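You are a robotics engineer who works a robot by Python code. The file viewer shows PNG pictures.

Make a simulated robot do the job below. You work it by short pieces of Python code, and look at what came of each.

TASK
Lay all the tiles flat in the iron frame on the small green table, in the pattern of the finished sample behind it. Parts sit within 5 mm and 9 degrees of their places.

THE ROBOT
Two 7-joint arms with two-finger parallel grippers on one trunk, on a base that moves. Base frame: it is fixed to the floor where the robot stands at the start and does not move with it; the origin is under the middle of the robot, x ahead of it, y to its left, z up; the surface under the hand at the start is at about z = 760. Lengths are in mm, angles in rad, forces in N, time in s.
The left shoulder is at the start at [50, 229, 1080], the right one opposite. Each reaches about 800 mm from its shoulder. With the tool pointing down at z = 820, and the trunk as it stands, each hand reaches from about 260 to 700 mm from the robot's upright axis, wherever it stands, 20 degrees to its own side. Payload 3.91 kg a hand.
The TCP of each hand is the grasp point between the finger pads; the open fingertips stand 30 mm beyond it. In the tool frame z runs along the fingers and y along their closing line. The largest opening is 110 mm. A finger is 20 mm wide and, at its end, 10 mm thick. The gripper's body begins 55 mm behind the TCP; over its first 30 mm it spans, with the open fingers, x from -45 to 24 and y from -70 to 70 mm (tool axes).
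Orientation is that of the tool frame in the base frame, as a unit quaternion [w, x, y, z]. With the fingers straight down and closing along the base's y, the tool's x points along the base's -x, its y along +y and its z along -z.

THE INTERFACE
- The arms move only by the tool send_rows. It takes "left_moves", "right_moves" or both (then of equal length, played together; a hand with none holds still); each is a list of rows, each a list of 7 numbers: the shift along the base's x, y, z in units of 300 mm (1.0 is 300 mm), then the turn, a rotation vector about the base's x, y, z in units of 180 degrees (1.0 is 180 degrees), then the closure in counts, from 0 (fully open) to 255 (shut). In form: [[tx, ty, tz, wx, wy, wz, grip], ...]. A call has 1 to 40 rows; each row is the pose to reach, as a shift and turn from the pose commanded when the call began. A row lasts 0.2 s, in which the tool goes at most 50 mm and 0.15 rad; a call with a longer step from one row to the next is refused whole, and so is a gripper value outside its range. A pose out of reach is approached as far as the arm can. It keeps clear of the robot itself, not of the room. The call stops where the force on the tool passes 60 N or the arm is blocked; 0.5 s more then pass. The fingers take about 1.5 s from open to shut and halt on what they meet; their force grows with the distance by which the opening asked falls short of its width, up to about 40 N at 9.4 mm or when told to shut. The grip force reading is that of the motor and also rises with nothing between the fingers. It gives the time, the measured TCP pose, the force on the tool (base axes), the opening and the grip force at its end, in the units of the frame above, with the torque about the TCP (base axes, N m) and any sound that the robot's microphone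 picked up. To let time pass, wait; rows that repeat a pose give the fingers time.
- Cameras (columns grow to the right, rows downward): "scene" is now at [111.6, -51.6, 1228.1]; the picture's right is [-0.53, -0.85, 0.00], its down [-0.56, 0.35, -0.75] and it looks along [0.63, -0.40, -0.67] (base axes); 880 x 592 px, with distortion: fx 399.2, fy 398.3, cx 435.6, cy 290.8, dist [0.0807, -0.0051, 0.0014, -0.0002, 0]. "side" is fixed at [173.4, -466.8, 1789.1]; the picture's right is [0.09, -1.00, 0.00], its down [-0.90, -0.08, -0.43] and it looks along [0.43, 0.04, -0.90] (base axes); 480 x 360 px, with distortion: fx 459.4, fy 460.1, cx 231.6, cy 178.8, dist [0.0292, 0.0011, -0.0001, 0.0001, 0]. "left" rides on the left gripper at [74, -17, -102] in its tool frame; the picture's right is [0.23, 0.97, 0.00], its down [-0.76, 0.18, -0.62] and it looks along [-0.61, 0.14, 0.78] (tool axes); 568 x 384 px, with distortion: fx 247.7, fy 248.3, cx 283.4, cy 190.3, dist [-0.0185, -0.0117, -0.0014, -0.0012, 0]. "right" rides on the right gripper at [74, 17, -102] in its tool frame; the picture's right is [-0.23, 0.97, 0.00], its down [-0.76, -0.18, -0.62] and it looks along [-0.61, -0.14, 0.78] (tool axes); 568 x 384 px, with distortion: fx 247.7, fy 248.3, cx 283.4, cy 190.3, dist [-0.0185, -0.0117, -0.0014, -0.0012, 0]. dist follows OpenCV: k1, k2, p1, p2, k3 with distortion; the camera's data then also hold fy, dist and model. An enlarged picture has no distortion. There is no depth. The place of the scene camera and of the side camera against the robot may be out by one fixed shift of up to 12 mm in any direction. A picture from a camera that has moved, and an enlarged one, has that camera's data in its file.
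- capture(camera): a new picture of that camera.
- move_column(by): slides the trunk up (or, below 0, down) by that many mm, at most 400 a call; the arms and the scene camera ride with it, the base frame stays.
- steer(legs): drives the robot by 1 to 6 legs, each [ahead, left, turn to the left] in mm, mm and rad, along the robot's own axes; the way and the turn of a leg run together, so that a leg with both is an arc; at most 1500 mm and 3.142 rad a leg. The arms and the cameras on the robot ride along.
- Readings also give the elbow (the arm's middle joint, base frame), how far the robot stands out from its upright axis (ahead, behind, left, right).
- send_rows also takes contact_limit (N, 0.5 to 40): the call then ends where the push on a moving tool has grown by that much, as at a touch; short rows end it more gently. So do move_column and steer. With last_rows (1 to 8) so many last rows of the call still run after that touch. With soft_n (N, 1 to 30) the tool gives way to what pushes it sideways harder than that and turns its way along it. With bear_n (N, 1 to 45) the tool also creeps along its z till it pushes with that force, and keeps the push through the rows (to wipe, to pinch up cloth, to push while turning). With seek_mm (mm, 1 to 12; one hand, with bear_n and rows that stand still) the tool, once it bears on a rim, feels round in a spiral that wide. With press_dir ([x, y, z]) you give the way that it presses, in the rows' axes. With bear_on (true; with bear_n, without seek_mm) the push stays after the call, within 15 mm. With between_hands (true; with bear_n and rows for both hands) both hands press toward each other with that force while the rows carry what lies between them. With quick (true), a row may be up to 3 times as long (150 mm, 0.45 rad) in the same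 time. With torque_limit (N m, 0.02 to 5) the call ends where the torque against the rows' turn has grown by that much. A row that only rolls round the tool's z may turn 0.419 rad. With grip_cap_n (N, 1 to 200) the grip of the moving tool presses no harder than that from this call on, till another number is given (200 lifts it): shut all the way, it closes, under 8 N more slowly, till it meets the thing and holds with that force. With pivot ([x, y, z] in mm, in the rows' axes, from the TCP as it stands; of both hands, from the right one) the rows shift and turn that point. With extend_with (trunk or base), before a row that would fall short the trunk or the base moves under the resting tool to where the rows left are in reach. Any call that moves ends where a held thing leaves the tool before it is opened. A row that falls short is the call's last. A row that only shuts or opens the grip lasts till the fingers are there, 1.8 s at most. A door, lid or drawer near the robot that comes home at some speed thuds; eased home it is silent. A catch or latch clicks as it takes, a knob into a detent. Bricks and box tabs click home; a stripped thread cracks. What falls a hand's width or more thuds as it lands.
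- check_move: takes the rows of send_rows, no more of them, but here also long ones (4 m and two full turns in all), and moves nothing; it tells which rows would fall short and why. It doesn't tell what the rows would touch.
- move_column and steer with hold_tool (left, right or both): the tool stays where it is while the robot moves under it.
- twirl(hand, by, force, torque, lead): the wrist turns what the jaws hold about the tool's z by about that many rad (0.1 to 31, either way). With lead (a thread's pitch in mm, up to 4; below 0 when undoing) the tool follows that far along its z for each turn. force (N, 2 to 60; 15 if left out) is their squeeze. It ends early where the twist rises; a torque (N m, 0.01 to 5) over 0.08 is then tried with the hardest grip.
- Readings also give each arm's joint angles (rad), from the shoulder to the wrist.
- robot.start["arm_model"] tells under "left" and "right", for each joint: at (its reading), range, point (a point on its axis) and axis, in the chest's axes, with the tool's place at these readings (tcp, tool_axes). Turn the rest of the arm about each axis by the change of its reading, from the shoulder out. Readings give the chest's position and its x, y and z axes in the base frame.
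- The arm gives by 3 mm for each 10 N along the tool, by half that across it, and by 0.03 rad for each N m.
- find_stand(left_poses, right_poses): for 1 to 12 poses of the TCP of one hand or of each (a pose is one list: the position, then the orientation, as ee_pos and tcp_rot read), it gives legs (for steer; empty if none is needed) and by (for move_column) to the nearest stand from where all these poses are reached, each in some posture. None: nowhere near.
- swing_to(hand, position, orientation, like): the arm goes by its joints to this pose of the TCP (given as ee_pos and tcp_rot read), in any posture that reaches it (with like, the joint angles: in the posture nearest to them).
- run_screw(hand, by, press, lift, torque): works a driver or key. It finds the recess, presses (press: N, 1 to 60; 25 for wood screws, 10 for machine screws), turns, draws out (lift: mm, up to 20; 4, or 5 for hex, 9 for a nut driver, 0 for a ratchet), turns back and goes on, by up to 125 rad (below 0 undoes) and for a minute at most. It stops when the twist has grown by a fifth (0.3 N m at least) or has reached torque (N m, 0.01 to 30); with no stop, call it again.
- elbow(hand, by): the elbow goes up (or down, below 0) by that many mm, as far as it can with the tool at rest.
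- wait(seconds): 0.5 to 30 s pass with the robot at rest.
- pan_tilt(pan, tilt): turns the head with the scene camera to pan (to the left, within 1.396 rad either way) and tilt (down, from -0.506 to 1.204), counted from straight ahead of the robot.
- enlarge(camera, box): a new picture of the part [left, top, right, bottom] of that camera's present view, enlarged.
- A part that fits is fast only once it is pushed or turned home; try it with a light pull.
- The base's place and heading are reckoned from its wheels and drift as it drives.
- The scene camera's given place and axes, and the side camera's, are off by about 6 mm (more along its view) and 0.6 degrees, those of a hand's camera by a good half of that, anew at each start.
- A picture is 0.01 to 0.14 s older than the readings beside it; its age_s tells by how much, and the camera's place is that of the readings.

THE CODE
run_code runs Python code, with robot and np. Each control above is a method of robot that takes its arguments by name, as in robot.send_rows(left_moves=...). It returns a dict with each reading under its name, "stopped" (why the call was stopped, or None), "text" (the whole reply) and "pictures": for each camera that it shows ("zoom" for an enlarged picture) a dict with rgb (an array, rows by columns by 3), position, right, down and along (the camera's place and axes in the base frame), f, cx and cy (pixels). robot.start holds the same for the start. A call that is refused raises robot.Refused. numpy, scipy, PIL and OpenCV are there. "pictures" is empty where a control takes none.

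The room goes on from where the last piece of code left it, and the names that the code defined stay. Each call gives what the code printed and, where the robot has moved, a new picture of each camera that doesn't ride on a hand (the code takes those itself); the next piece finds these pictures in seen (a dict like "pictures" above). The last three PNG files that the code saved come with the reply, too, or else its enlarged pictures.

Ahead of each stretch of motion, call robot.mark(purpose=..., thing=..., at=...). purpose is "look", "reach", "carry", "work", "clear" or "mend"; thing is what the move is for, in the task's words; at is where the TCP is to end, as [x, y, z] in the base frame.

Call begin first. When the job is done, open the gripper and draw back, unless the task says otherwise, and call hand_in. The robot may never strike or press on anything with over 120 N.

Request:
begin()

```text
The code runs in /workdir/runs/start0.
clock: 0.0
left_ee_pos: [489.2, -36.8, 1007.1]
left_tcp_rot: [0.0, 0.0, 1.0, 0.0]
left_ft_force: [0.0, -0.6, -0.5]
left_wrist_torque: [-0.02, 0.01, 0.0]
left_gripper_width: 110.1
left_finger_force: 0.1
left_joint angles: [1.819, 0.063, -1.552, 1.203, -1.353, 1.691, -1.986]
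left_elbow: [351.1, 228.4, 1156.1]
right_ee_pos: [338.7, -466.3, 1000.0]
right_tcp_rot: [0.001, 0.0, 1.0, 0.0]
right_ft_force: [-0.6, 0.9, -0.2]
right_wrist_torque: [0.0, 0.01, -0.01]
right_gripper_width: 109.9
right_finger_force: 0.1
right_joint angles: [0.25, 1.923, -0.154, 1.888, 1.929, -1.566, 0.244]
right_elbow: [44.6, -522.0, 1186.3]
trunk travel left (down, up): [-300.0, 203.0]
robot x, y, heading: [-3.4, 3.0, -0.004]
stands out: [534.0, 295.0, 295.0, 586.0]
chest position: [0.5, -0.7, 1080.0]
chest axes: [[1.0, 0.0, 0.0], [0.0, 1.0, 0.0], [0.0, 0.0, 1.0]]
head pan, tilt: [-0.56, 0.728]
at 0 s; pictures: scene, side
```

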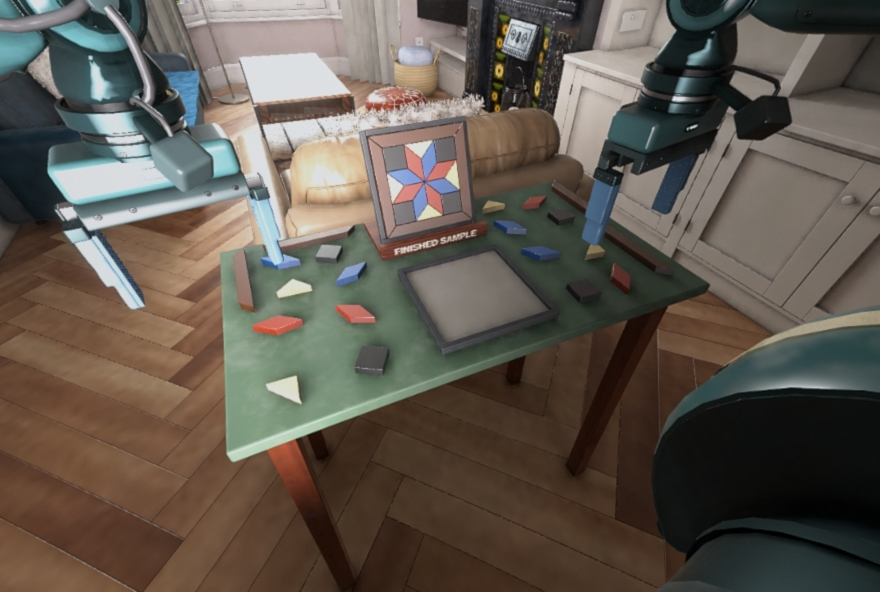

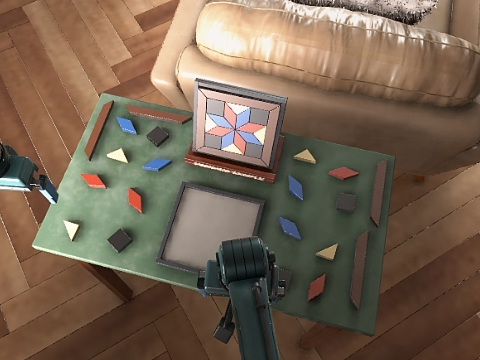

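```python
import json
print(robot.start.keys())
for k,v in robot.start['pictures'].items():
    print(k,{a:(b if a!='rgb' else b.shape) for a,b in v.items()})
print(robot.start['arm_model'])
r=robot.enlarge(camera='scene',box=[340,100,500,270])
print(r['text'])
print({a:(b if a!='rgb' else b.shape) for a,b in r['pictures']['zoom'].items()})
r=robot.enlarge(camera='side',box=[175,65,305,195])
print({a:(b if a!='rgb' else b.shape) for a,b in r['pictures']['zoom'].items()})
```

```text
dict_keys(['stopped', 'text', 'clock', 'left_ee_pos', 'left_tcp_rot', 'left_ft_force', 'left_wrist_torque', 'left_gripper_width', 'left_finger_force', 'left_joint angles', 'left_elbow', 'right_ee_pos', 'right_tcp_rot', 'right_ft_force', 'right_wrist_torque', 'right_gripper_width', 'right_finger_force', 'right_joint angles', 'right_elbow', 'trunk travel left (down, up)', 'robot x, y, heading', 'stands out', 'chest position', 'chest axes', 'head pan, tilt', 'pictures', 'arm_model'])
scene {'position': array([ 111.6,  -51.6, 1228.1]), 'right': array([-0.5308, -0.8475,  0.    ]), 'down': array([-0.5642,  0.3534, -0.7462]), 'along': array([ 0.6324, -0.3961, -0.6657]), 'f': 399.2, 'cx': 435.6, 'cy': 290.8, 'fy': 398.3, 'dist': array([ 0.0807, -0.0051,  0.0014, -0.0002,  0.    ]), 'model': 'radial', 'age_s': 0.031, 'rgb': (592, 880, 3)}
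right {'position': array([ 264.6, -449.1, 1102.5]), 'right': array([0.2262, 0.9741, 0.0011]), 'down': array([ 0.7619, -0.1776,  0.6229]), 'along': array([ 0.607 , -0.1401, -0.7823]), 'f': 247.7, 'cx': 283.4, 'cy': 190.3, 'fy': 248.3, 'dist': array([-0.0185, -0.0117, -0.0014, -0.0012,  0.    ]), 'model': 'radial', 'age_s': 0.029, 'rgb': (384, 568, 3)}
left {'position': array([ 415.6,  -52.2, 1109.1]), 'right': array([-2.265e-01,  9.740e-01, -3.000e-04]), 'down': array([0.7613, 0.1773, 0.6237]), 'along': array([ 0.6075,  0.141 , -0.7817]), 'f': 247.7, 'cx': 283.4, 'cy': 190.3, 'fy': 248.3, 'dist': array([-0.0185, -0.0117, -0.0014, -0.0012,  0.    ]), 'model': 'radial', 'age_s': 0.021, 'rgb': (384, 568, 3)}
side {'position': array([ 173.4, -466.8, 1789.1]), 'right': array([ 0.0857, -0.9963,  0.    ]), 'down': array([-0.9008, -0.0775, -0.4272]), 'along': array([ 0.4257,  0.0366, -0.9041]), 'f': 459.4, 'cx': 231.6, 'cy': 178.8, 'fy': 460.1, 'dist': array([ 0.0292,  0.0011, -0.0001,  0.0001,  0.    ]), 'model': 'radial', 'age_s': 0.024, 'rgb': (360, 480, 3)}
{'left': {'at': [1.81846, 0.06266, -1.5509, 1.20236, -1.35211, 1.69122, -1.98601], 'range': [[-1.15192, 2.96706], [-0.40143, 2.56563], [-2.56563, 2.56563], [0.03491, 2.51327], [-2.86234, 2.86234], [-2.00713, 2.00713], [-3.00197, 3.00197]], 'point': [[50.0, 164.6, 0.0], [50.0, 229.0, 0.0], [140.0, 234.8, 22.8], [351.1, 228.5, 76.5], [407.2, 149.6, 92.4], [488.9, -35.7, 117.0], [488.9, -35.7, 62.0]], 'axis': [[0.0, -1.0, 0.0], [-0.2451, 0.0, 0.9695], [-0.9676, -0.0626, -0.2446], [0.2463, -0.0198, -0.969], [-0.4006, 0.9083, -0.1204], [0.9149, 0.4036, 0.0004], [-0.0005, 0.0, 1.0]], 'slides': [False, False, False, False, False, False, False], 'tcp': [489.0, -35.7, -73.0], 'tool_axes': [[-1.0, -0.0003, -0.0005], [-0.0003, 1.0, 0.0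], [0.0005, 0.0, -1.0]]}, 'right': {'at': [0.24906, 1.92353, -0.15411, 1.88792, 1.92894, -1.56504, 0.24487], 'range': [[-1.15192, 2.96706], [-0.40143, 2.56563], [-2.56563, 2.56563], [0.03491, 2.51327], [-2.86234, 2.86234], [-2.00713, 2.00713], [-3.00197, 3.00197]], 'point': [[50.0, -164.6, 0.0], [50.0, -229.0, 0.0], [42.1, -316.3, 31.1], [43.5, -521.0, 105.9], [141.2, -515.9, 112.3], [339.1, -466.5, 111.2], [339.1, -466.5, 56.2]], 'axis': [[0.0, -1.0, 0.0], [-0.9692, 0.0, -0.2464], [-0.0851, -0.9384, 0.3348], [-0.0798, 0.3414, 0.9365], [0.9702, 0.2422, -0.0056], [0.2422, -0.9702, 0.0], [0.0001, 0.0001, -1.0]], 'slides': [False, False, False, False, False, False, False], 'tcp': [339.1, -466.5, -78.8], 'tool_axes': [[-1.0, 0.0002, -0.0001], [0.0002, 1.0, 0.0001], [0.0001, 0.0001, -1.0]]}}
3.50 times; it has an f, cx and cy of its own
{'position': array([ 111.6,  -51.6, 1228.1]), 'right': array([-0.5308, -0.8475,  0.    ]), 'down': array([-0.5642,  0.3534, -0.7462]), 'along': array([ 0.6324, -0.3961, -0.6657]), 'f': 1398.5, 'cx': 494.0, 'cy': 659.3, 'age_s': 0.031, 'rgb': (587, 880, 3)}
{'position': array([ 173.4, -466.8, 1789.1]), 'right': array([ 0.0857, -0.9963,  0.    ]), 'down': array([-0.9008, -0.0775, -0.4272]), 'along': array([ 0.4257,  0.0366, -0.9041]), 'f': 1270.4, 'cx': 216.7, 'cy': 313.6, 'age_s': 0.024, 'rgb': (358, 480, 3)}
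at 0 s; pictures: 002_zoom.png, 003_zoom.png
```

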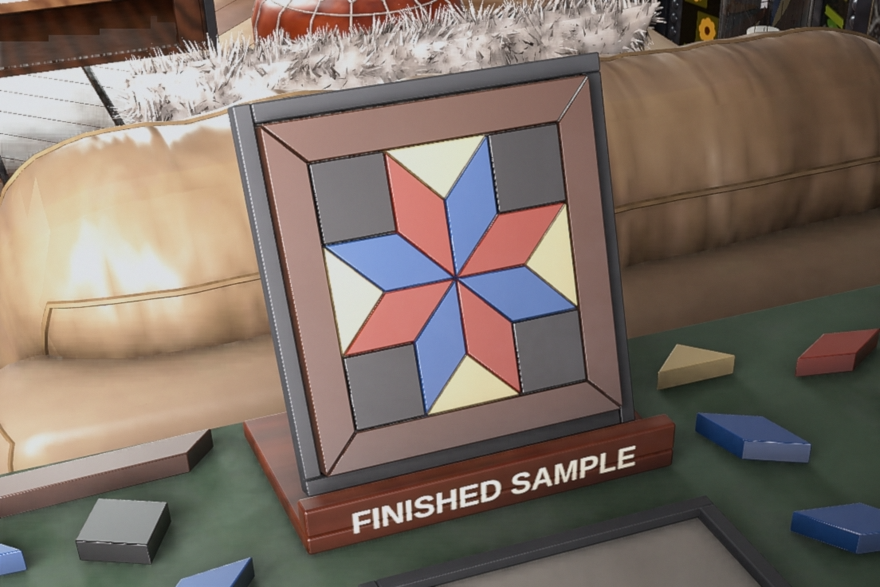

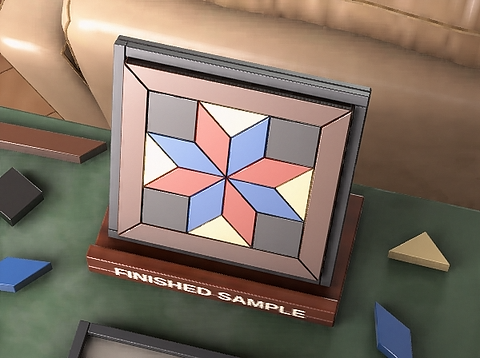

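```python
from PIL import Image
import cv2, pickle, os
P={}
def sv(p,name):
    Image.fromarray(p['rgb']).save(name+'.png')
P['scene0']=robot.start['pictures']['scene'];P['side0']=robot.start['pictures']['side']
for c in ['left','right']:
    r=robot.capture(camera=c); P[c+'0']=r['pictures'][c]
    Image.fromarray(P[c+'0']['rgb']).resize((1136,768),Image.LANCZOS).save(c+'0.png')
print(os.getcwd())
```

```text
/workdir/runs/start0
at 0 s; pictures: left0.png, right0.png
```

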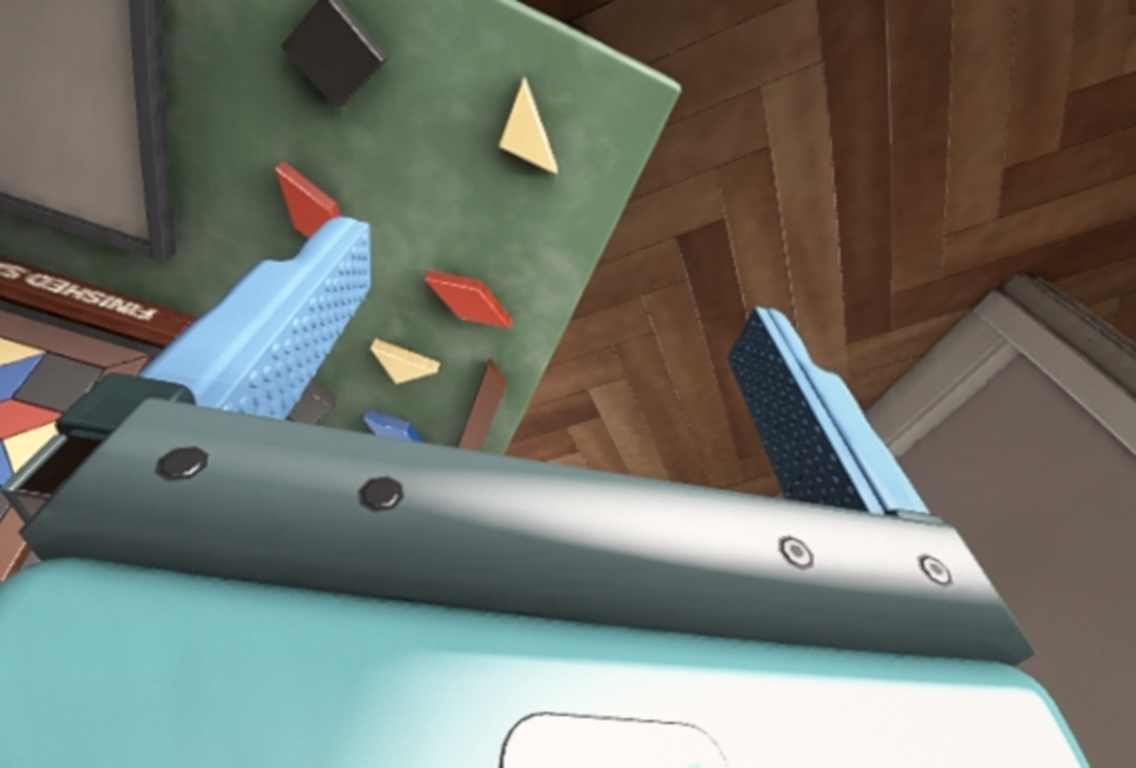

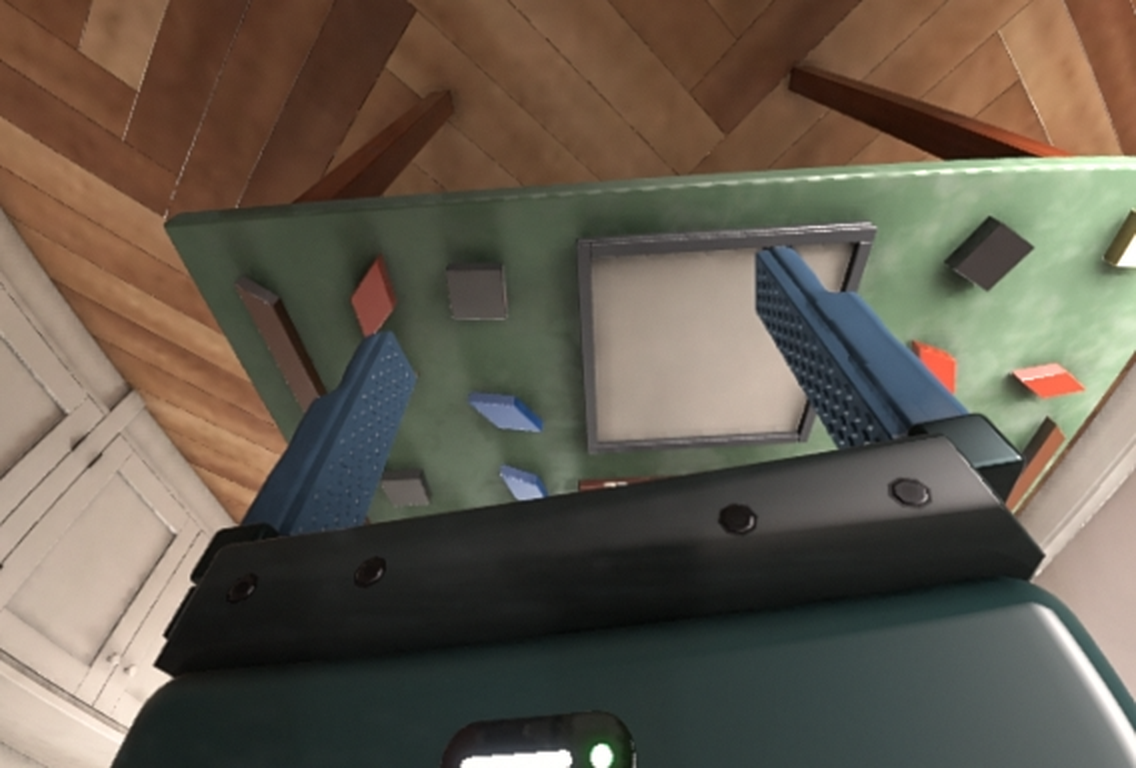

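```python
for n,b in [('sL',[215,215,425,355]),('sF',[380,230,580,365]),('sR',[470,170,700,325])]:
    r=robot.enlarge(camera='scene',box=b); P[n]=r['pictures']['zoom']; sv(P[n],n)
```

```text
at 0 s; pictures: sL.png, sF.png, sR.png
```

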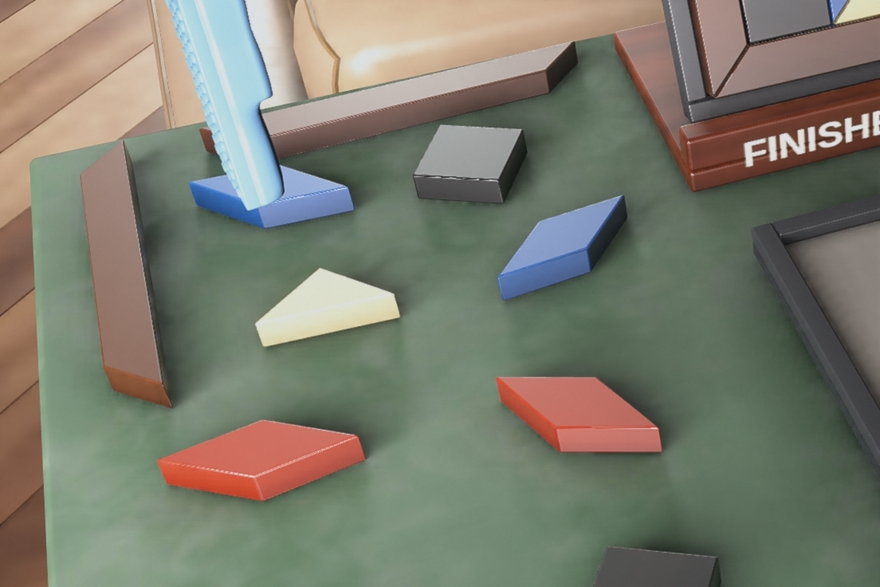

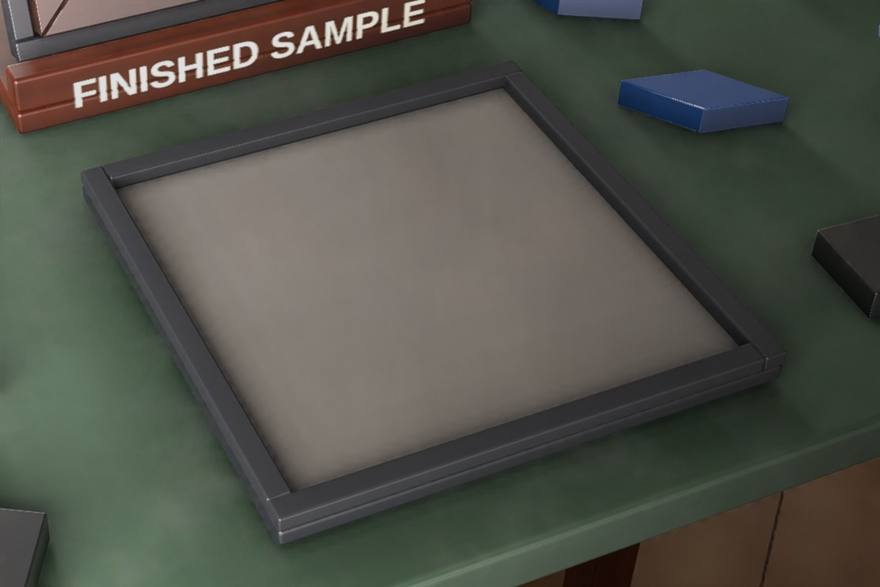

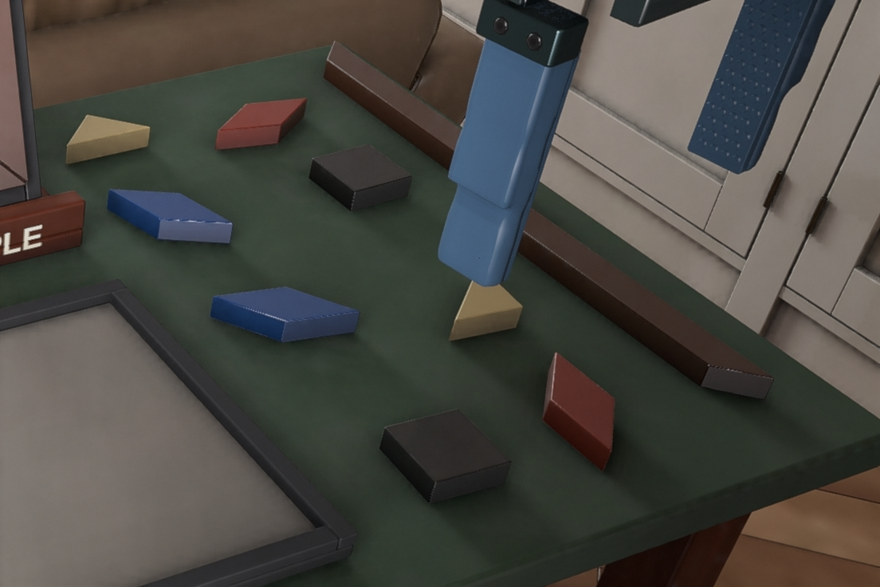

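```python
from scipy.spatial.transform import Rotation as Rot
from scipy.optimize import least_squares
def camR(p):
    M=np.array([p['right'],p['down'],p['along']],float).T
    u,s,vt=np.linalg.svd(M); return u@vt
def proj(p,X,R=None,t=None):
    X=np.asarray(X,float); R=camR(p) if R is None else R; t=np.asarray(p['position']) if t is None else t
    c=(X-t)@R; x=c[...,0]/c[...,2]; y=c[...,1]/c[...,2]
    if 'dist' in p and p['dist'] is not None:
        k1,k2,p1,p2,k3=p['dist']; r2=x*x+y*y; g=1+k1*r2+k2*r2*r2+k3*r2**3
        x,y=x*g+2*p1*x*y+p2*(r2+2*x*x), y*g+p1*(r2+2*y*y)+2*p2*x*y
    return np.stack([p['f']*x+p['cx'],p.get('fy',p['f'])*y+p['cy']],-1)
def ray(p,uv,R=None):
    uv=np.asarray(uv,float).reshape(-1,2)
    K=np.array([[p['f'],0,p['cx']],[0,p.get('fy',p['f']),p['cy']],[0,0,1]])
    n=cv2.undistortPoints(uv.reshape(-1,1,2),K,np.asarray(p.get('dist',np.zeros(5)),float)).reshape(-1,2)
    d=np.c_[n,np.ones(len(n))]@(camR(p) if R is None else R).T
    return d/np.linalg.norm(d,axis=1)[:,None]
def onz(p,uv,z):
    d=ray(p,uv); t=np.asarray(p['position']); return t+d*((z-t[2])/d[:,2])[:,None]
def topview(p,z,xr,yr,s=1.0):
    xs=np.arange(xr[1],xr[0],-1/s); ys=np.arange(yr[1],yr[0],-1/s)
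    Y,X=np.meshgrid(ys,xs); uv=proj(p,np.stack([X,Y,np.full_like(X,z)],-1)).astype(np.float32)
    return cv2.remap(p['rgb'],uv[...,0],uv[...,1],cv2.INTER_CUBIC)
def tri(obs):
    A=np.zeros((3,3));b=np.zeros(3)
    for p,uv in obs:
        d=ray(p,uv)[0];M=np.eye(3)-np.outer(d,d);A+=M;b+=M@p['position']
    X=np.linalg.solve(A,b);return X,[np.round(proj(p,X)-uv,1) for p,uv in obs]
print(onz(P['scene0'],[[228,455],[221,253],[710,285],[553,181]],760))
print(onz(P['side0'],[[33,245],[102,94],[375,333],[395,156]],760))
print(onz(P['sF'],[[82,173],[513,62],[786,354],[278,520]],772))
print(tri([(P['scene0'],[228,455]),(P['side0'],[33,245]),(P['left0'],[340,44])]))
print(tri([(P['scene0'],[710,285]),(P['side0'],[375,333]),(P['right0'],[82,112])]))
a=topview(P['scene0'],772,(200,900),(-950,0));b=topview(P['side0'],772,(200,900),(-950,0))
Image.fromarray(a).save('a.png');Image.fromarray(b).save('b.png')
```

```text
[[ 439.60061258   31.50525959  760.        ]
 [ 868.52581519  -38.66354876  760.        ]
 [ 317.41338682 -741.15457408  760.        ]
 [ 751.53416952 -799.74709906  760.        ]]
[[ 450.56940169   16.92543766  760.        ]
 [ 880.16744243  -54.24026289  760.        ]
 [ 323.04707364 -760.15322574  760.        ]
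 [ 756.67855795 -831.07383104  760.        ]]
[[ 630.92716498 -293.98340016  772.        ]
 [ 598.3333993  -497.45107942  772.        ]
 [ 396.18168298 -465.82709409  772.        ]
 [ 429.60195541 -262.11850476  772.        ]]
(array([453.20834929,  31.53132533, 738.17063605]), [array([ 3.7, -0.6]), array([-2.2,  1.2]), array([-1.3,  3.6])])
(array([ 325.738908  , -765.81549138,  746.48455124]), [array([ 0.3, -1.7]), array([ 0.8, -0.3]), array([ 1.9, -2.5])])
at 0 s; pictures: a.png, b.png
```

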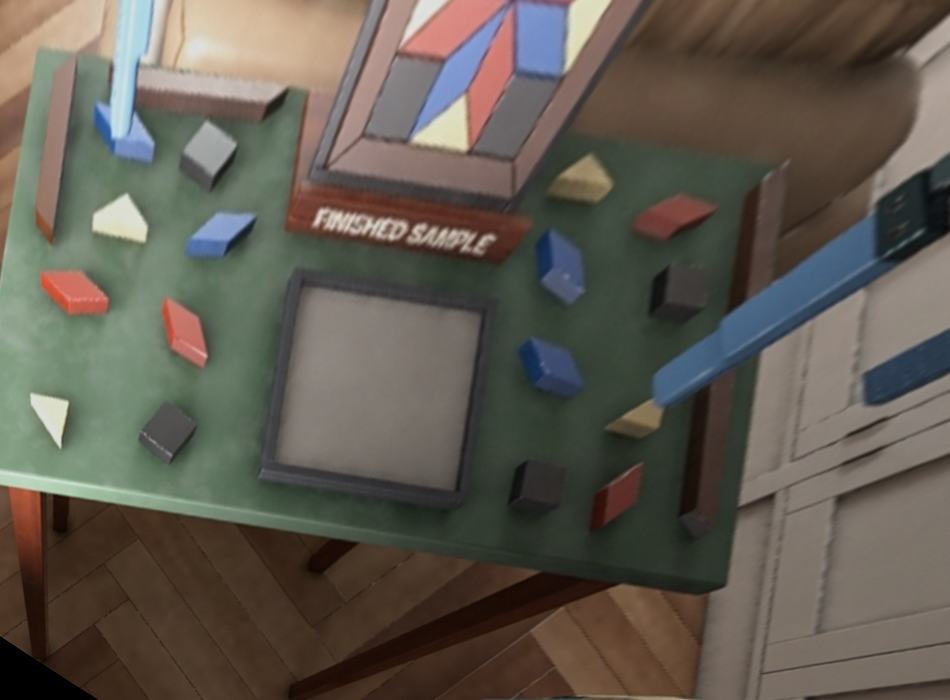

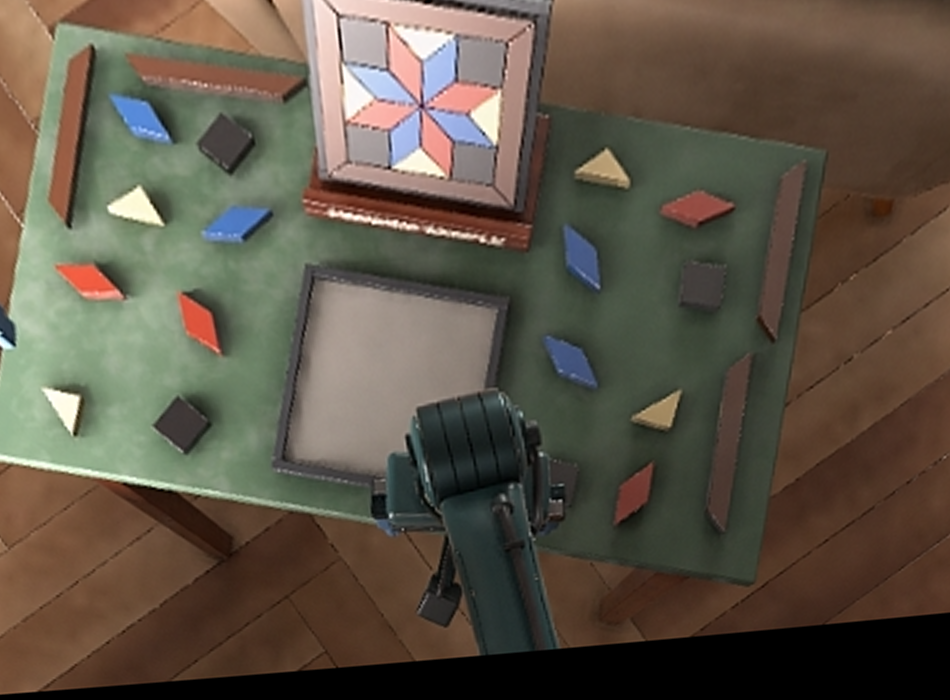

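```python
for n,c,b in [('samp1','scene',[355,112,485,200]),('samp2','scene',[360,165,490,252]),('fingL','scene',[225,170,345,285])]:
    r=robot.enlarge(camera=c,box=b); P[n]=r['pictures']['zoom']; sv(P[n],n); print(r['text'],P[n]['f'])
```

```text
6.80 times; it has an f, cx and cy of its own 2713.8
6.79 times; it has an f, cx and cy of its own 2708.9
5.14 times; it has an f, cx and cy of its own 2053.7
at 0 s; pictures: samp1.png, samp2.png, fingL.png
```

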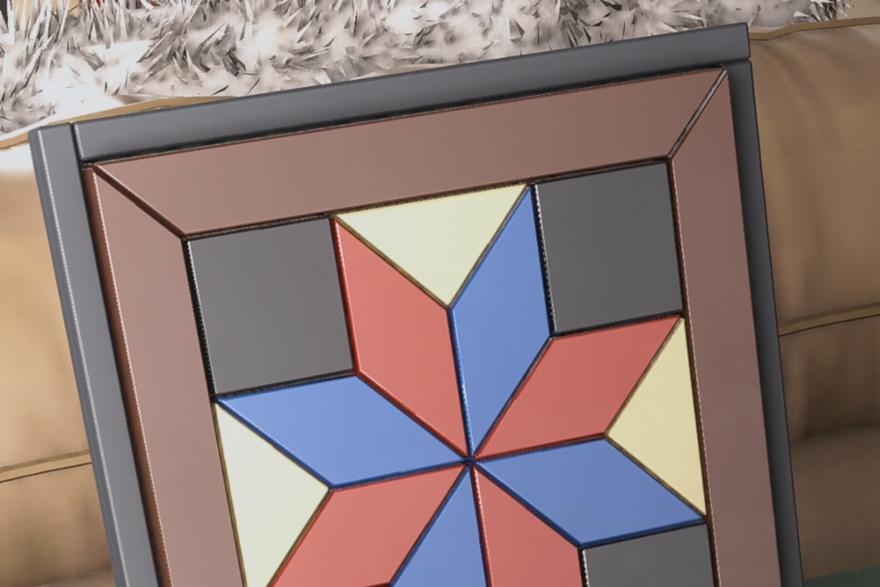

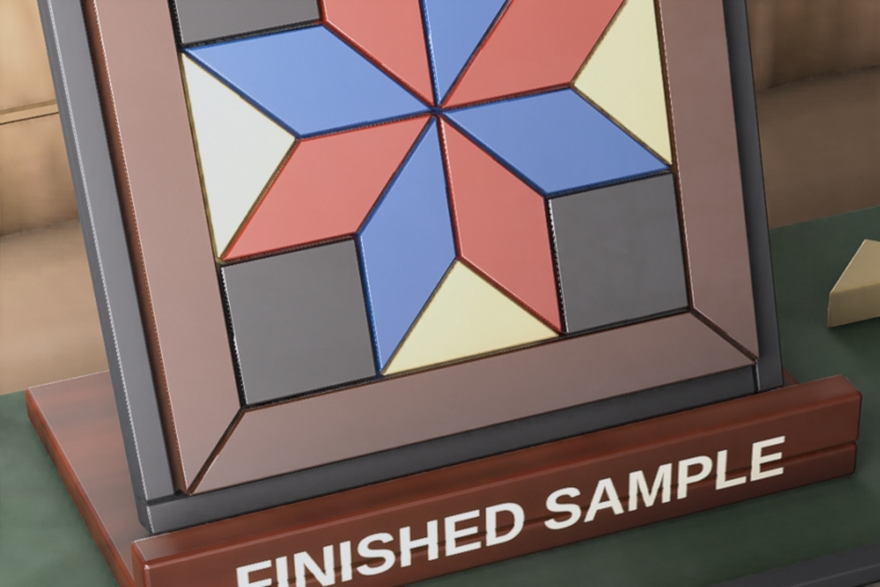

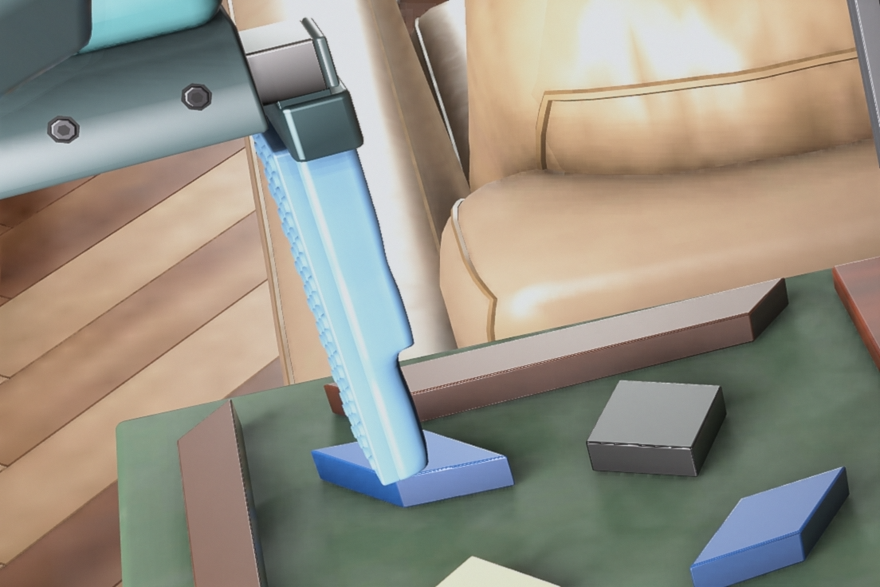

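```python
Z0=[]
def zoom(c,b):
    r=robot.enlarge(camera=c,box=[int(round(x)) for x in b]); p=r['pictures']['zoom']; p['cam']=c; return p
for b in [[225,220,375,320],[245,295,395,410],[385,240,565,360],[475,175,625,275],[545,215,695,315]]:
    Z0.append(zoom('scene',b))
for b in [[75,95,205,190],[55,160,175,260],[145,170,275,275],[270,140,400,240],[270,210,400,310]]:
    Z0.append(zoom('side',b))
for b in [[110,110,290,230],[275,100,445,235],[440,95,568,215]]:
    Z0.append(zoom('right',b))
for b in [[0,0,200,135],[125,0,300,120],[170,120,300,225]]:
    Z0.append(zoom('left',b))
sv(Z0[11],'a');sv(Z0[14],'b');sv(Z0[10],'c')
for p in Z0: print(p['cam'],p['rgb'].shape,p['f'],p['cx'],p['cy'],p['position'])
```

```text
scene (587, 880, 3) 2344.5 1222.7 415.3 [ 111.6  -51.6 1228.1]
scene (587, 880, 3) 2048.0 1023.3 -20.7 [ 111.6  -51.6 1228.1]
scene (587, 880, 3) 1953.5 249.5 248.6 [ 111.6  -51.6 1228.1]
scene (587, 880, 3) 2352.0 -223.8 679.2 [ 111.6  -51.6 1228.1]
scene (587, 880, 3) 2355.7 -622.5 444.8 [ 111.6  -51.6 1228.1]
side (358, 480, 3) 1702.6 578.4 313.3 [ 173.4 -466.8 1789.1]
side (358, 480, 3) 1651.1 657.5 67.3 [ 173.4 -466.8 1789.1]
side (358, 480, 3) 1573.0 313.7 29.9 [ 173.4 -466.8 1789.1]
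side (358, 480, 3) 1649.8 -130.2 138.9 [ 173.4 -466.8 1789.1]
side (358, 480, 3) 1652.5 -130.7 -111.8 [ 173.4 -466.8 1789.1]
right (383, 568, 3) 772.4 547.2 254.8 [ 264.6 -449.1 1102.5]
right (383, 568, 3) 694.1 65.6 255.8 [ 264.6 -449.1 1102.5]
right (383, 568, 3) 741.4 -410.3 303.0 [ 264.6 -449.1 1102.5]
left (383, 568, 3) 608.6 773.2 517.8 [ 415.6  -52.2 1109.1]
left (383, 568, 3) 759.3 507.3 598.1 [ 415.6  -52.2 1109.1]
left (383, 568, 3) 902.2 460.9 256.0 [ 415.6  -52.2 1109.1]
at 0 s; pictures: a.png, b.png, c.png
```

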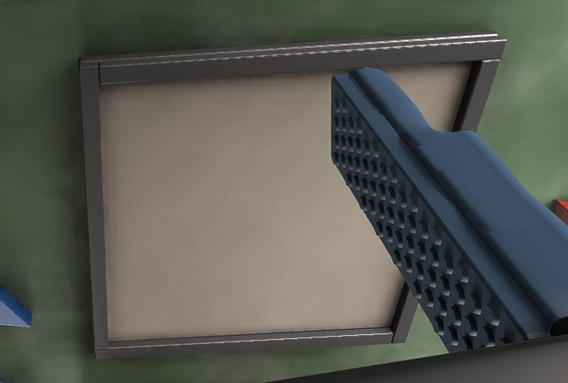

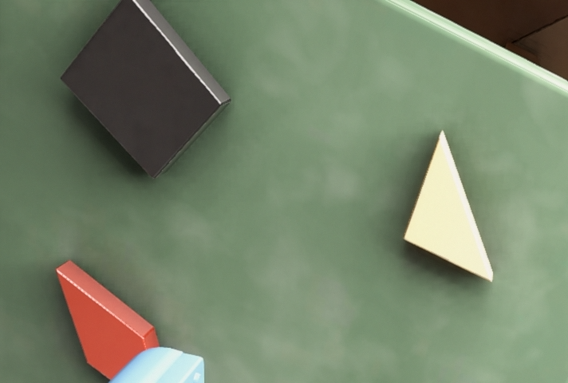

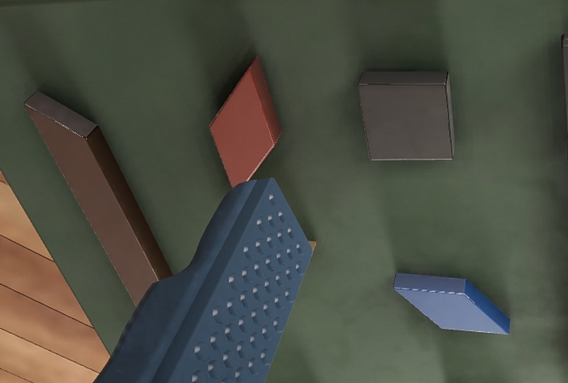

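```python
def mosaic(ims,cols):
    H=max(i.shape[0] for i in ims);W=max(i.shape[1] for i in ims);rows=(len(ims)+cols-1)//cols
    M=np.zeros((H*rows,W*cols,3),np.uint8)
    for k,i in enumerate(ims): M[(k//cols)*H:(k//cols)*H+i.shape[0],(k%cols)*W:(k%cols)*W+i.shape[1]]=i
    return M
Image.fromarray(mosaic([Z0[i]['rgb'] for i in (5,8,6,9)],2)).save('a.png')
sv(Z0[7],'b'); sv(Z0[1],'c')
```

```text
at 0 s; pictures: a.png, b.png, c.png
```

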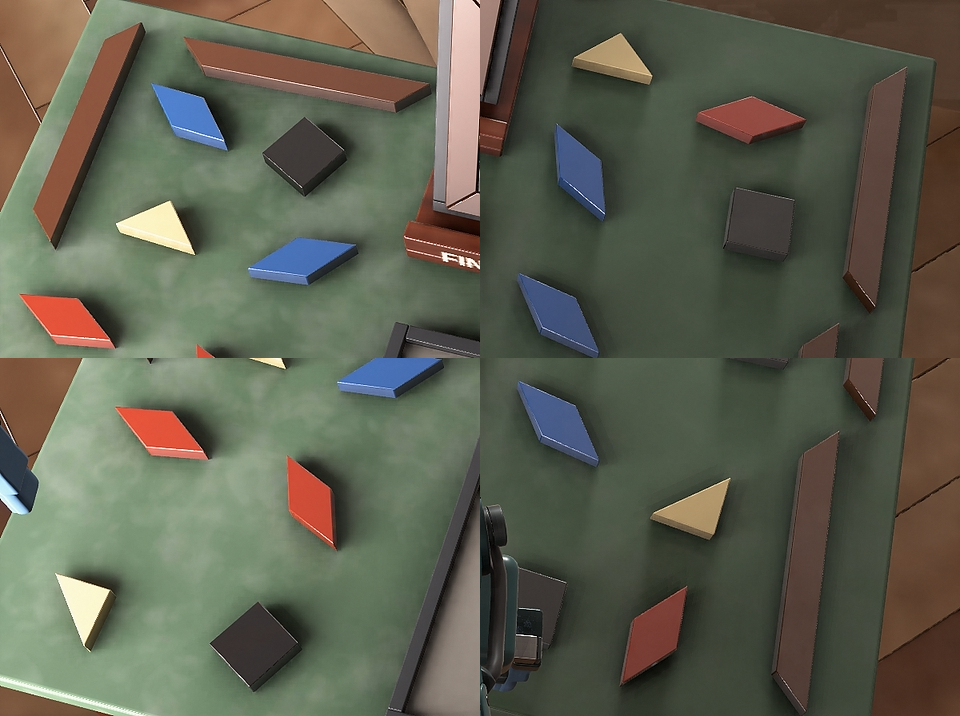

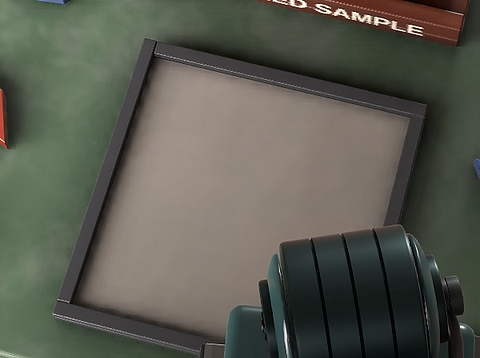

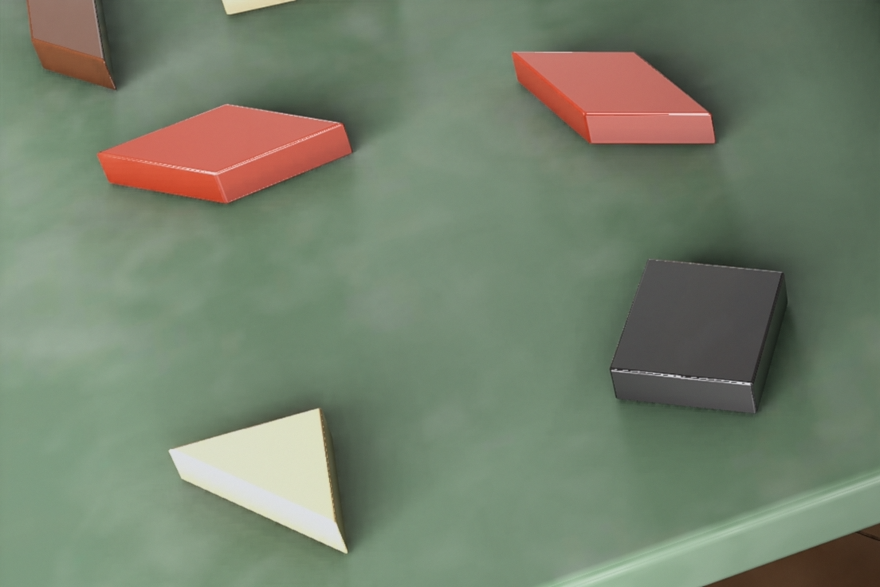

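```python
S2=np.sqrt(2);C8=np.cos(np.pi/8);S8=np.sin(np.pi/8)
def inset(V,d):
    n=len(V);out=[]
    for i in range(n):
        p0,p1,p2=V[i-1],V[i],V[(i+1)%n]
        e1=(p1-p0)/np.linalg.norm(p1-p0);e2=(p2-p1)/np.linalg.norm(p2-p1)
        n1=np.array([-e1[1],e1[0]]);n2=np.array([-e2[1],e2[0]])
        out.append(p1+d*(n1+n2)/(1+n1@n2))
    return np.array(out)
def shape(k,D):
    a,w=D['a'],D['w']
    if k=='sq': V=np.array([[1,-1],[1,1],[-1,1],[-1,-1]])*a/2
    if k=='rh': V=np.array([[a*C8,0],[0,a*S8],[-a*C8,0],[0,-a*S8]])
    if k=='tr': q=a/S2; V=np.array([[q/2,0],[-q/2,q],[-q/2,-q]])
    if k=='st': L=a*(2+S2)/2; V=np.array([[w/2,-L],[w/2,L],[-w/2,L+w],[-w/2,-L-w]])
    return inset(V.astype(float),D['g']/2)
def R2(t): return np.array([[np.cos(t),-np.sin(t)],[np.sin(t),np.cos(t)]])
def place2(V,q): return V@R2(q[2]).T+q[:2]
def kind(n): return {'s':'sq','r':'rh','b':'rh','t':'tr','e':'st'}[n[0]]
def off(pts,dx,dy): return [(x-dx,y-dy) for x,y in pts]
clicks=[]
def ck(p,cam,name,pts): clicks.append((p,cam,name,np.array(pts,float)))
sd={'eLA':(5,[(103,40),(141,22),(52,236),(33,208)]),'eLB':(5,[(184,37),(430,84),(396,104),(203,68)]),
'bL1':(5,[(152,84),(204,97),(225,139),(174,127)]),'sL1':(5,[(304,117),(345,151),(303,186),(263,152)]),
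'tL1':(5,[(117,226),(170,200),(192,242)]),'bL2':(5,[(248,269),(297,238),(356,244),(306,275)]),
'rL1':(6,off([(116,407),(175,412),(206,449),(147,446)],0,358)),'rL2':(6,off([(288,457),(330,489),(333,541),(289,507)],0,358)),
'tL2':(6,off([(55,573),(111,590),(87,643)],0,358)),'sL2':(6,off([(258,602),(297,642),(251,684),(211,645)],0,358)),
'tR1':(8,off([(573,60),(621,33),(652,75)],480,0)),'rR1':(8,off([(697,115),(752,96),(806,118),(750,135)],480,0)),
'bR1':(8,off([(557,123),(601,160),(604,211),(561,174)],480,0)),'sR1':(8,off([(735,187),(794,197),(790,252),(729,243)],480,0)),
'eRC':(8,off([(875,85),(907,68),(876,304),(847,270)],480,0)),
'bR2':(9,off([(518,381),(574,403),(598,456),(541,433)],480,358)),'tR2':(9,off([(652,515),(730,478),(714,531)],480,358)),
'rR2':(9,off([(687,587),(678,644),(624,681),(633,621)],480,358)),'eRD':(9,off([(806,450),(839,432),(806,710),(777,670)],480,358))}
for n,(i,pts) in sd.items(): ck(Z0[i],'side',n,pts)
for n,pts in {'rL1':[(158,461),(264,420),(358,435),(258,477)],'rL2':[(497,377),(597,378),(659,428),(557,428)],'tL1':[(256,323),(321,268),(394,293)],
 'bL2':[(499,278),(541,221),(623,195),(586,250)],'sL1':[(440,125),(523,129),(499,179),(414,175)],'bL1':[(190,182),(285,165),(349,187),(258,210)],
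 'eLA':[(81,176),(124,141),(164,383),(106,368)],'eLB':[(200,129),(574,41),(546,70)]}.items(): ck(P['sL'],'scene',n,pts)
for n,pts in {'tR1':[(66,144),(87,115),(150,127)],'rR1':[(217,129),(246,102),(306,98),(280,124)],'sR1':[(312,160),(368,145),(411,175),(354,191)],
 'bR1':[(109,189),(180,193),(232,224),(160,221)],'bR2':[(213,295),(284,286),(358,310),(285,319)],'tR2':[(454,319),(522,308)],
 'rR2':[(556,353),(614,398),(611,446),(547,397)],'sR2':[(384,427),(458,409),(511,461),(433,481)],'eRD':[(773,377),(709,365)],'eRC':[(334,41),(326,60)]}.items(): ck(P['sR'],'scene',n,pts)
ck(Z0[1],'scene','tL2',[(169,450),(320,408),(335,521)]);ck(Z0[1],'scene','sL2',[(649,260),(784,272),(752,383),(611,369)])
ck(Z0[14],'left','tL2',[(442,130),(404,238),(484,274)]);ck(Z0[14],'left','sL2',[(61,77),(153,178),(220,103)]);ck(Z0[14],'left','rL2',[(57,269),(143,337)])
ck(Z0[10],'right','sR2',[(360,85),(448,85),(452,159),(371,160)]);ck(Z0[10],'right','bR2',[(394,288),(464,293),(509,334),(441,328)]);ck(Z0[10],'right','rR2',[(210,128),(252,68),(276,142)]);ck(Z0[10],'right','eRD',[(25,106),(85,137)])
ck(Z0[12],'right','none',[]);clicks.pop()
D=dict(a=41.,w=22.,g=1.,h=12.,z0=750.)
def fitpose(k,W):
    V=shape(k,D);best=None
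    for t in np.arange(0,2*np.pi,np.pi/90):
        q=np.r_[0,0,t];U=place2(V,q);q[:2]=W.mean(0)-U.mean(0);U=place2(V,q)
        e=np.linalg.norm(W[:,None]-U[None],axis=2).min(1).sum()
        if best is None or e<best[0]: best=(e,q)
    return best[1]
T={}
for p,cam,n,pts in clicks:
    if n not in T and len(pts)==len(shape(kind(n),D)): T[n]=fitpose(kind(n),onz(p,pts,762)[:,:2])
names=list(T);cams=['scene','side','left','right']
def cpose(p,c):
    R=camR(p);return R@Rot.from_rotvec(c[3:]).as_matrix(),np.asarray(p['position'])+R@c[:3]
asg=[]
for p,cam,n,pts in clicks:
    W=onz(p,pts,762)[:,:2];U=place2(shape(kind(n),D),T[n]);asg.append(np.linalg.norm(W[:,None]-U[None],axis=2).argmin(1))
sig={'scene':np.r_[4,4,6,[.007]*3],'side':np.r_[4,4,6,[.007]*3],'left':np.r_[2,2,3,[.004]*3],'right':np.r_[2,2,3,[.004]*3]}
def res(x):
    d=dict(D);d['a'],d['w'],zt=x[:3];cc=dict(zip(cams,x[3:27].reshape(4,6)));tt=dict(zip(names,x[27:].reshape(-1,3)));out=[]
    for (p,cam,n,pts),ix in zip(clicks,asg):
        U=place2(shape(kind(n),d),tt[n])[ix];R,t=cpose(p,cc[cam]);out.append((proj(p,np.c_[U,np.full(len(U),zt)],R,t)-pts).ravel()/1.5)
    for c in cams: out.append(cc[c]/sig[c])
    return np.concatenate(out)
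x0=np.r_[41,22,762,np.zeros(24),np.concatenate([T[n] for n in names])]
s=least_squares(res,x0,loss='soft_l1',x_scale='jac');x=s.x
print(x[:3],np.sqrt(np.mean(s.fun**2)),np.abs(s.fun).max());CC=dict(zip(cams,x[3:27].reshape(4,6)));T=dict(zip(names,x[27:].reshape(-1,3)))
np.set_printoptions(precision=3,suppress=True,linewidth=160)
print(CC);print(T)
D['a'],D['w']=x[:2];D['z0']=x[2]-12
```

```text
[ 40.9570019   21.36262397 775.36790573] 0.8604948418889993 5.386901257147163
{'scene': array([ 4.004, -2.849,  1.884,  0.008, -0.   ,  0.004]), 'side': array([-0.935, -2.543, -0.778, -0.   , -0.005, -0.005]), 'left': array([-0.57 ,  0.727,  2.964, -0.001, -0.001,  0.002]), 'right': array([ 0.502, -2.959, -2.947,  0.003,  0.006, -0.001])}
{'eLA': array([765.447, -62.767,   1.434]), 'eLB': array([ 822.001, -207.414,    3.019]), 'bL1': array([ 782.617, -133.236,    0.961]), 'sL1': array([ 758.643, -218.737,    0.918]), 'tL1': array([ 698.807, -131.408,    6.075]), 'bL2': array([ 677.507, -230.596,    5.057]), 'rL1': array([619.081, -82.44 ,   1.2  ]), 'rL2': array([ 577.816, -193.525,    0.608]), 'tL2': array([495.374, -64.242,   5.293]), 'sL2': array([ 475.641, -175.939,    0.882]), 'tR1': array([ 738.46 , -598.242,    6.11 ]), 'rR1': array([ 695.655, -691.624,    1.584]), 'bR1': array([ 645.462, -576.131,    0.488]), 'sR1': array([ 618.536, -697.193,    1.463]), 'eRC': array([ 655.937, -774.471,    1.409]), 'bR2': array([ 542.24 , -565.348,    0.834]), 'tR2': array([ 486.744, -658.166,    3.654]), 'rR2': array([ 409.562, -629.791,    2.593]), 'eRD': array([ 461.756, -723.51 ,    1.43 ]), 'sR2': array([ 421.039, -550.536,    4.477])}
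at 0 s; pictures: none, as the robot has not moved
```

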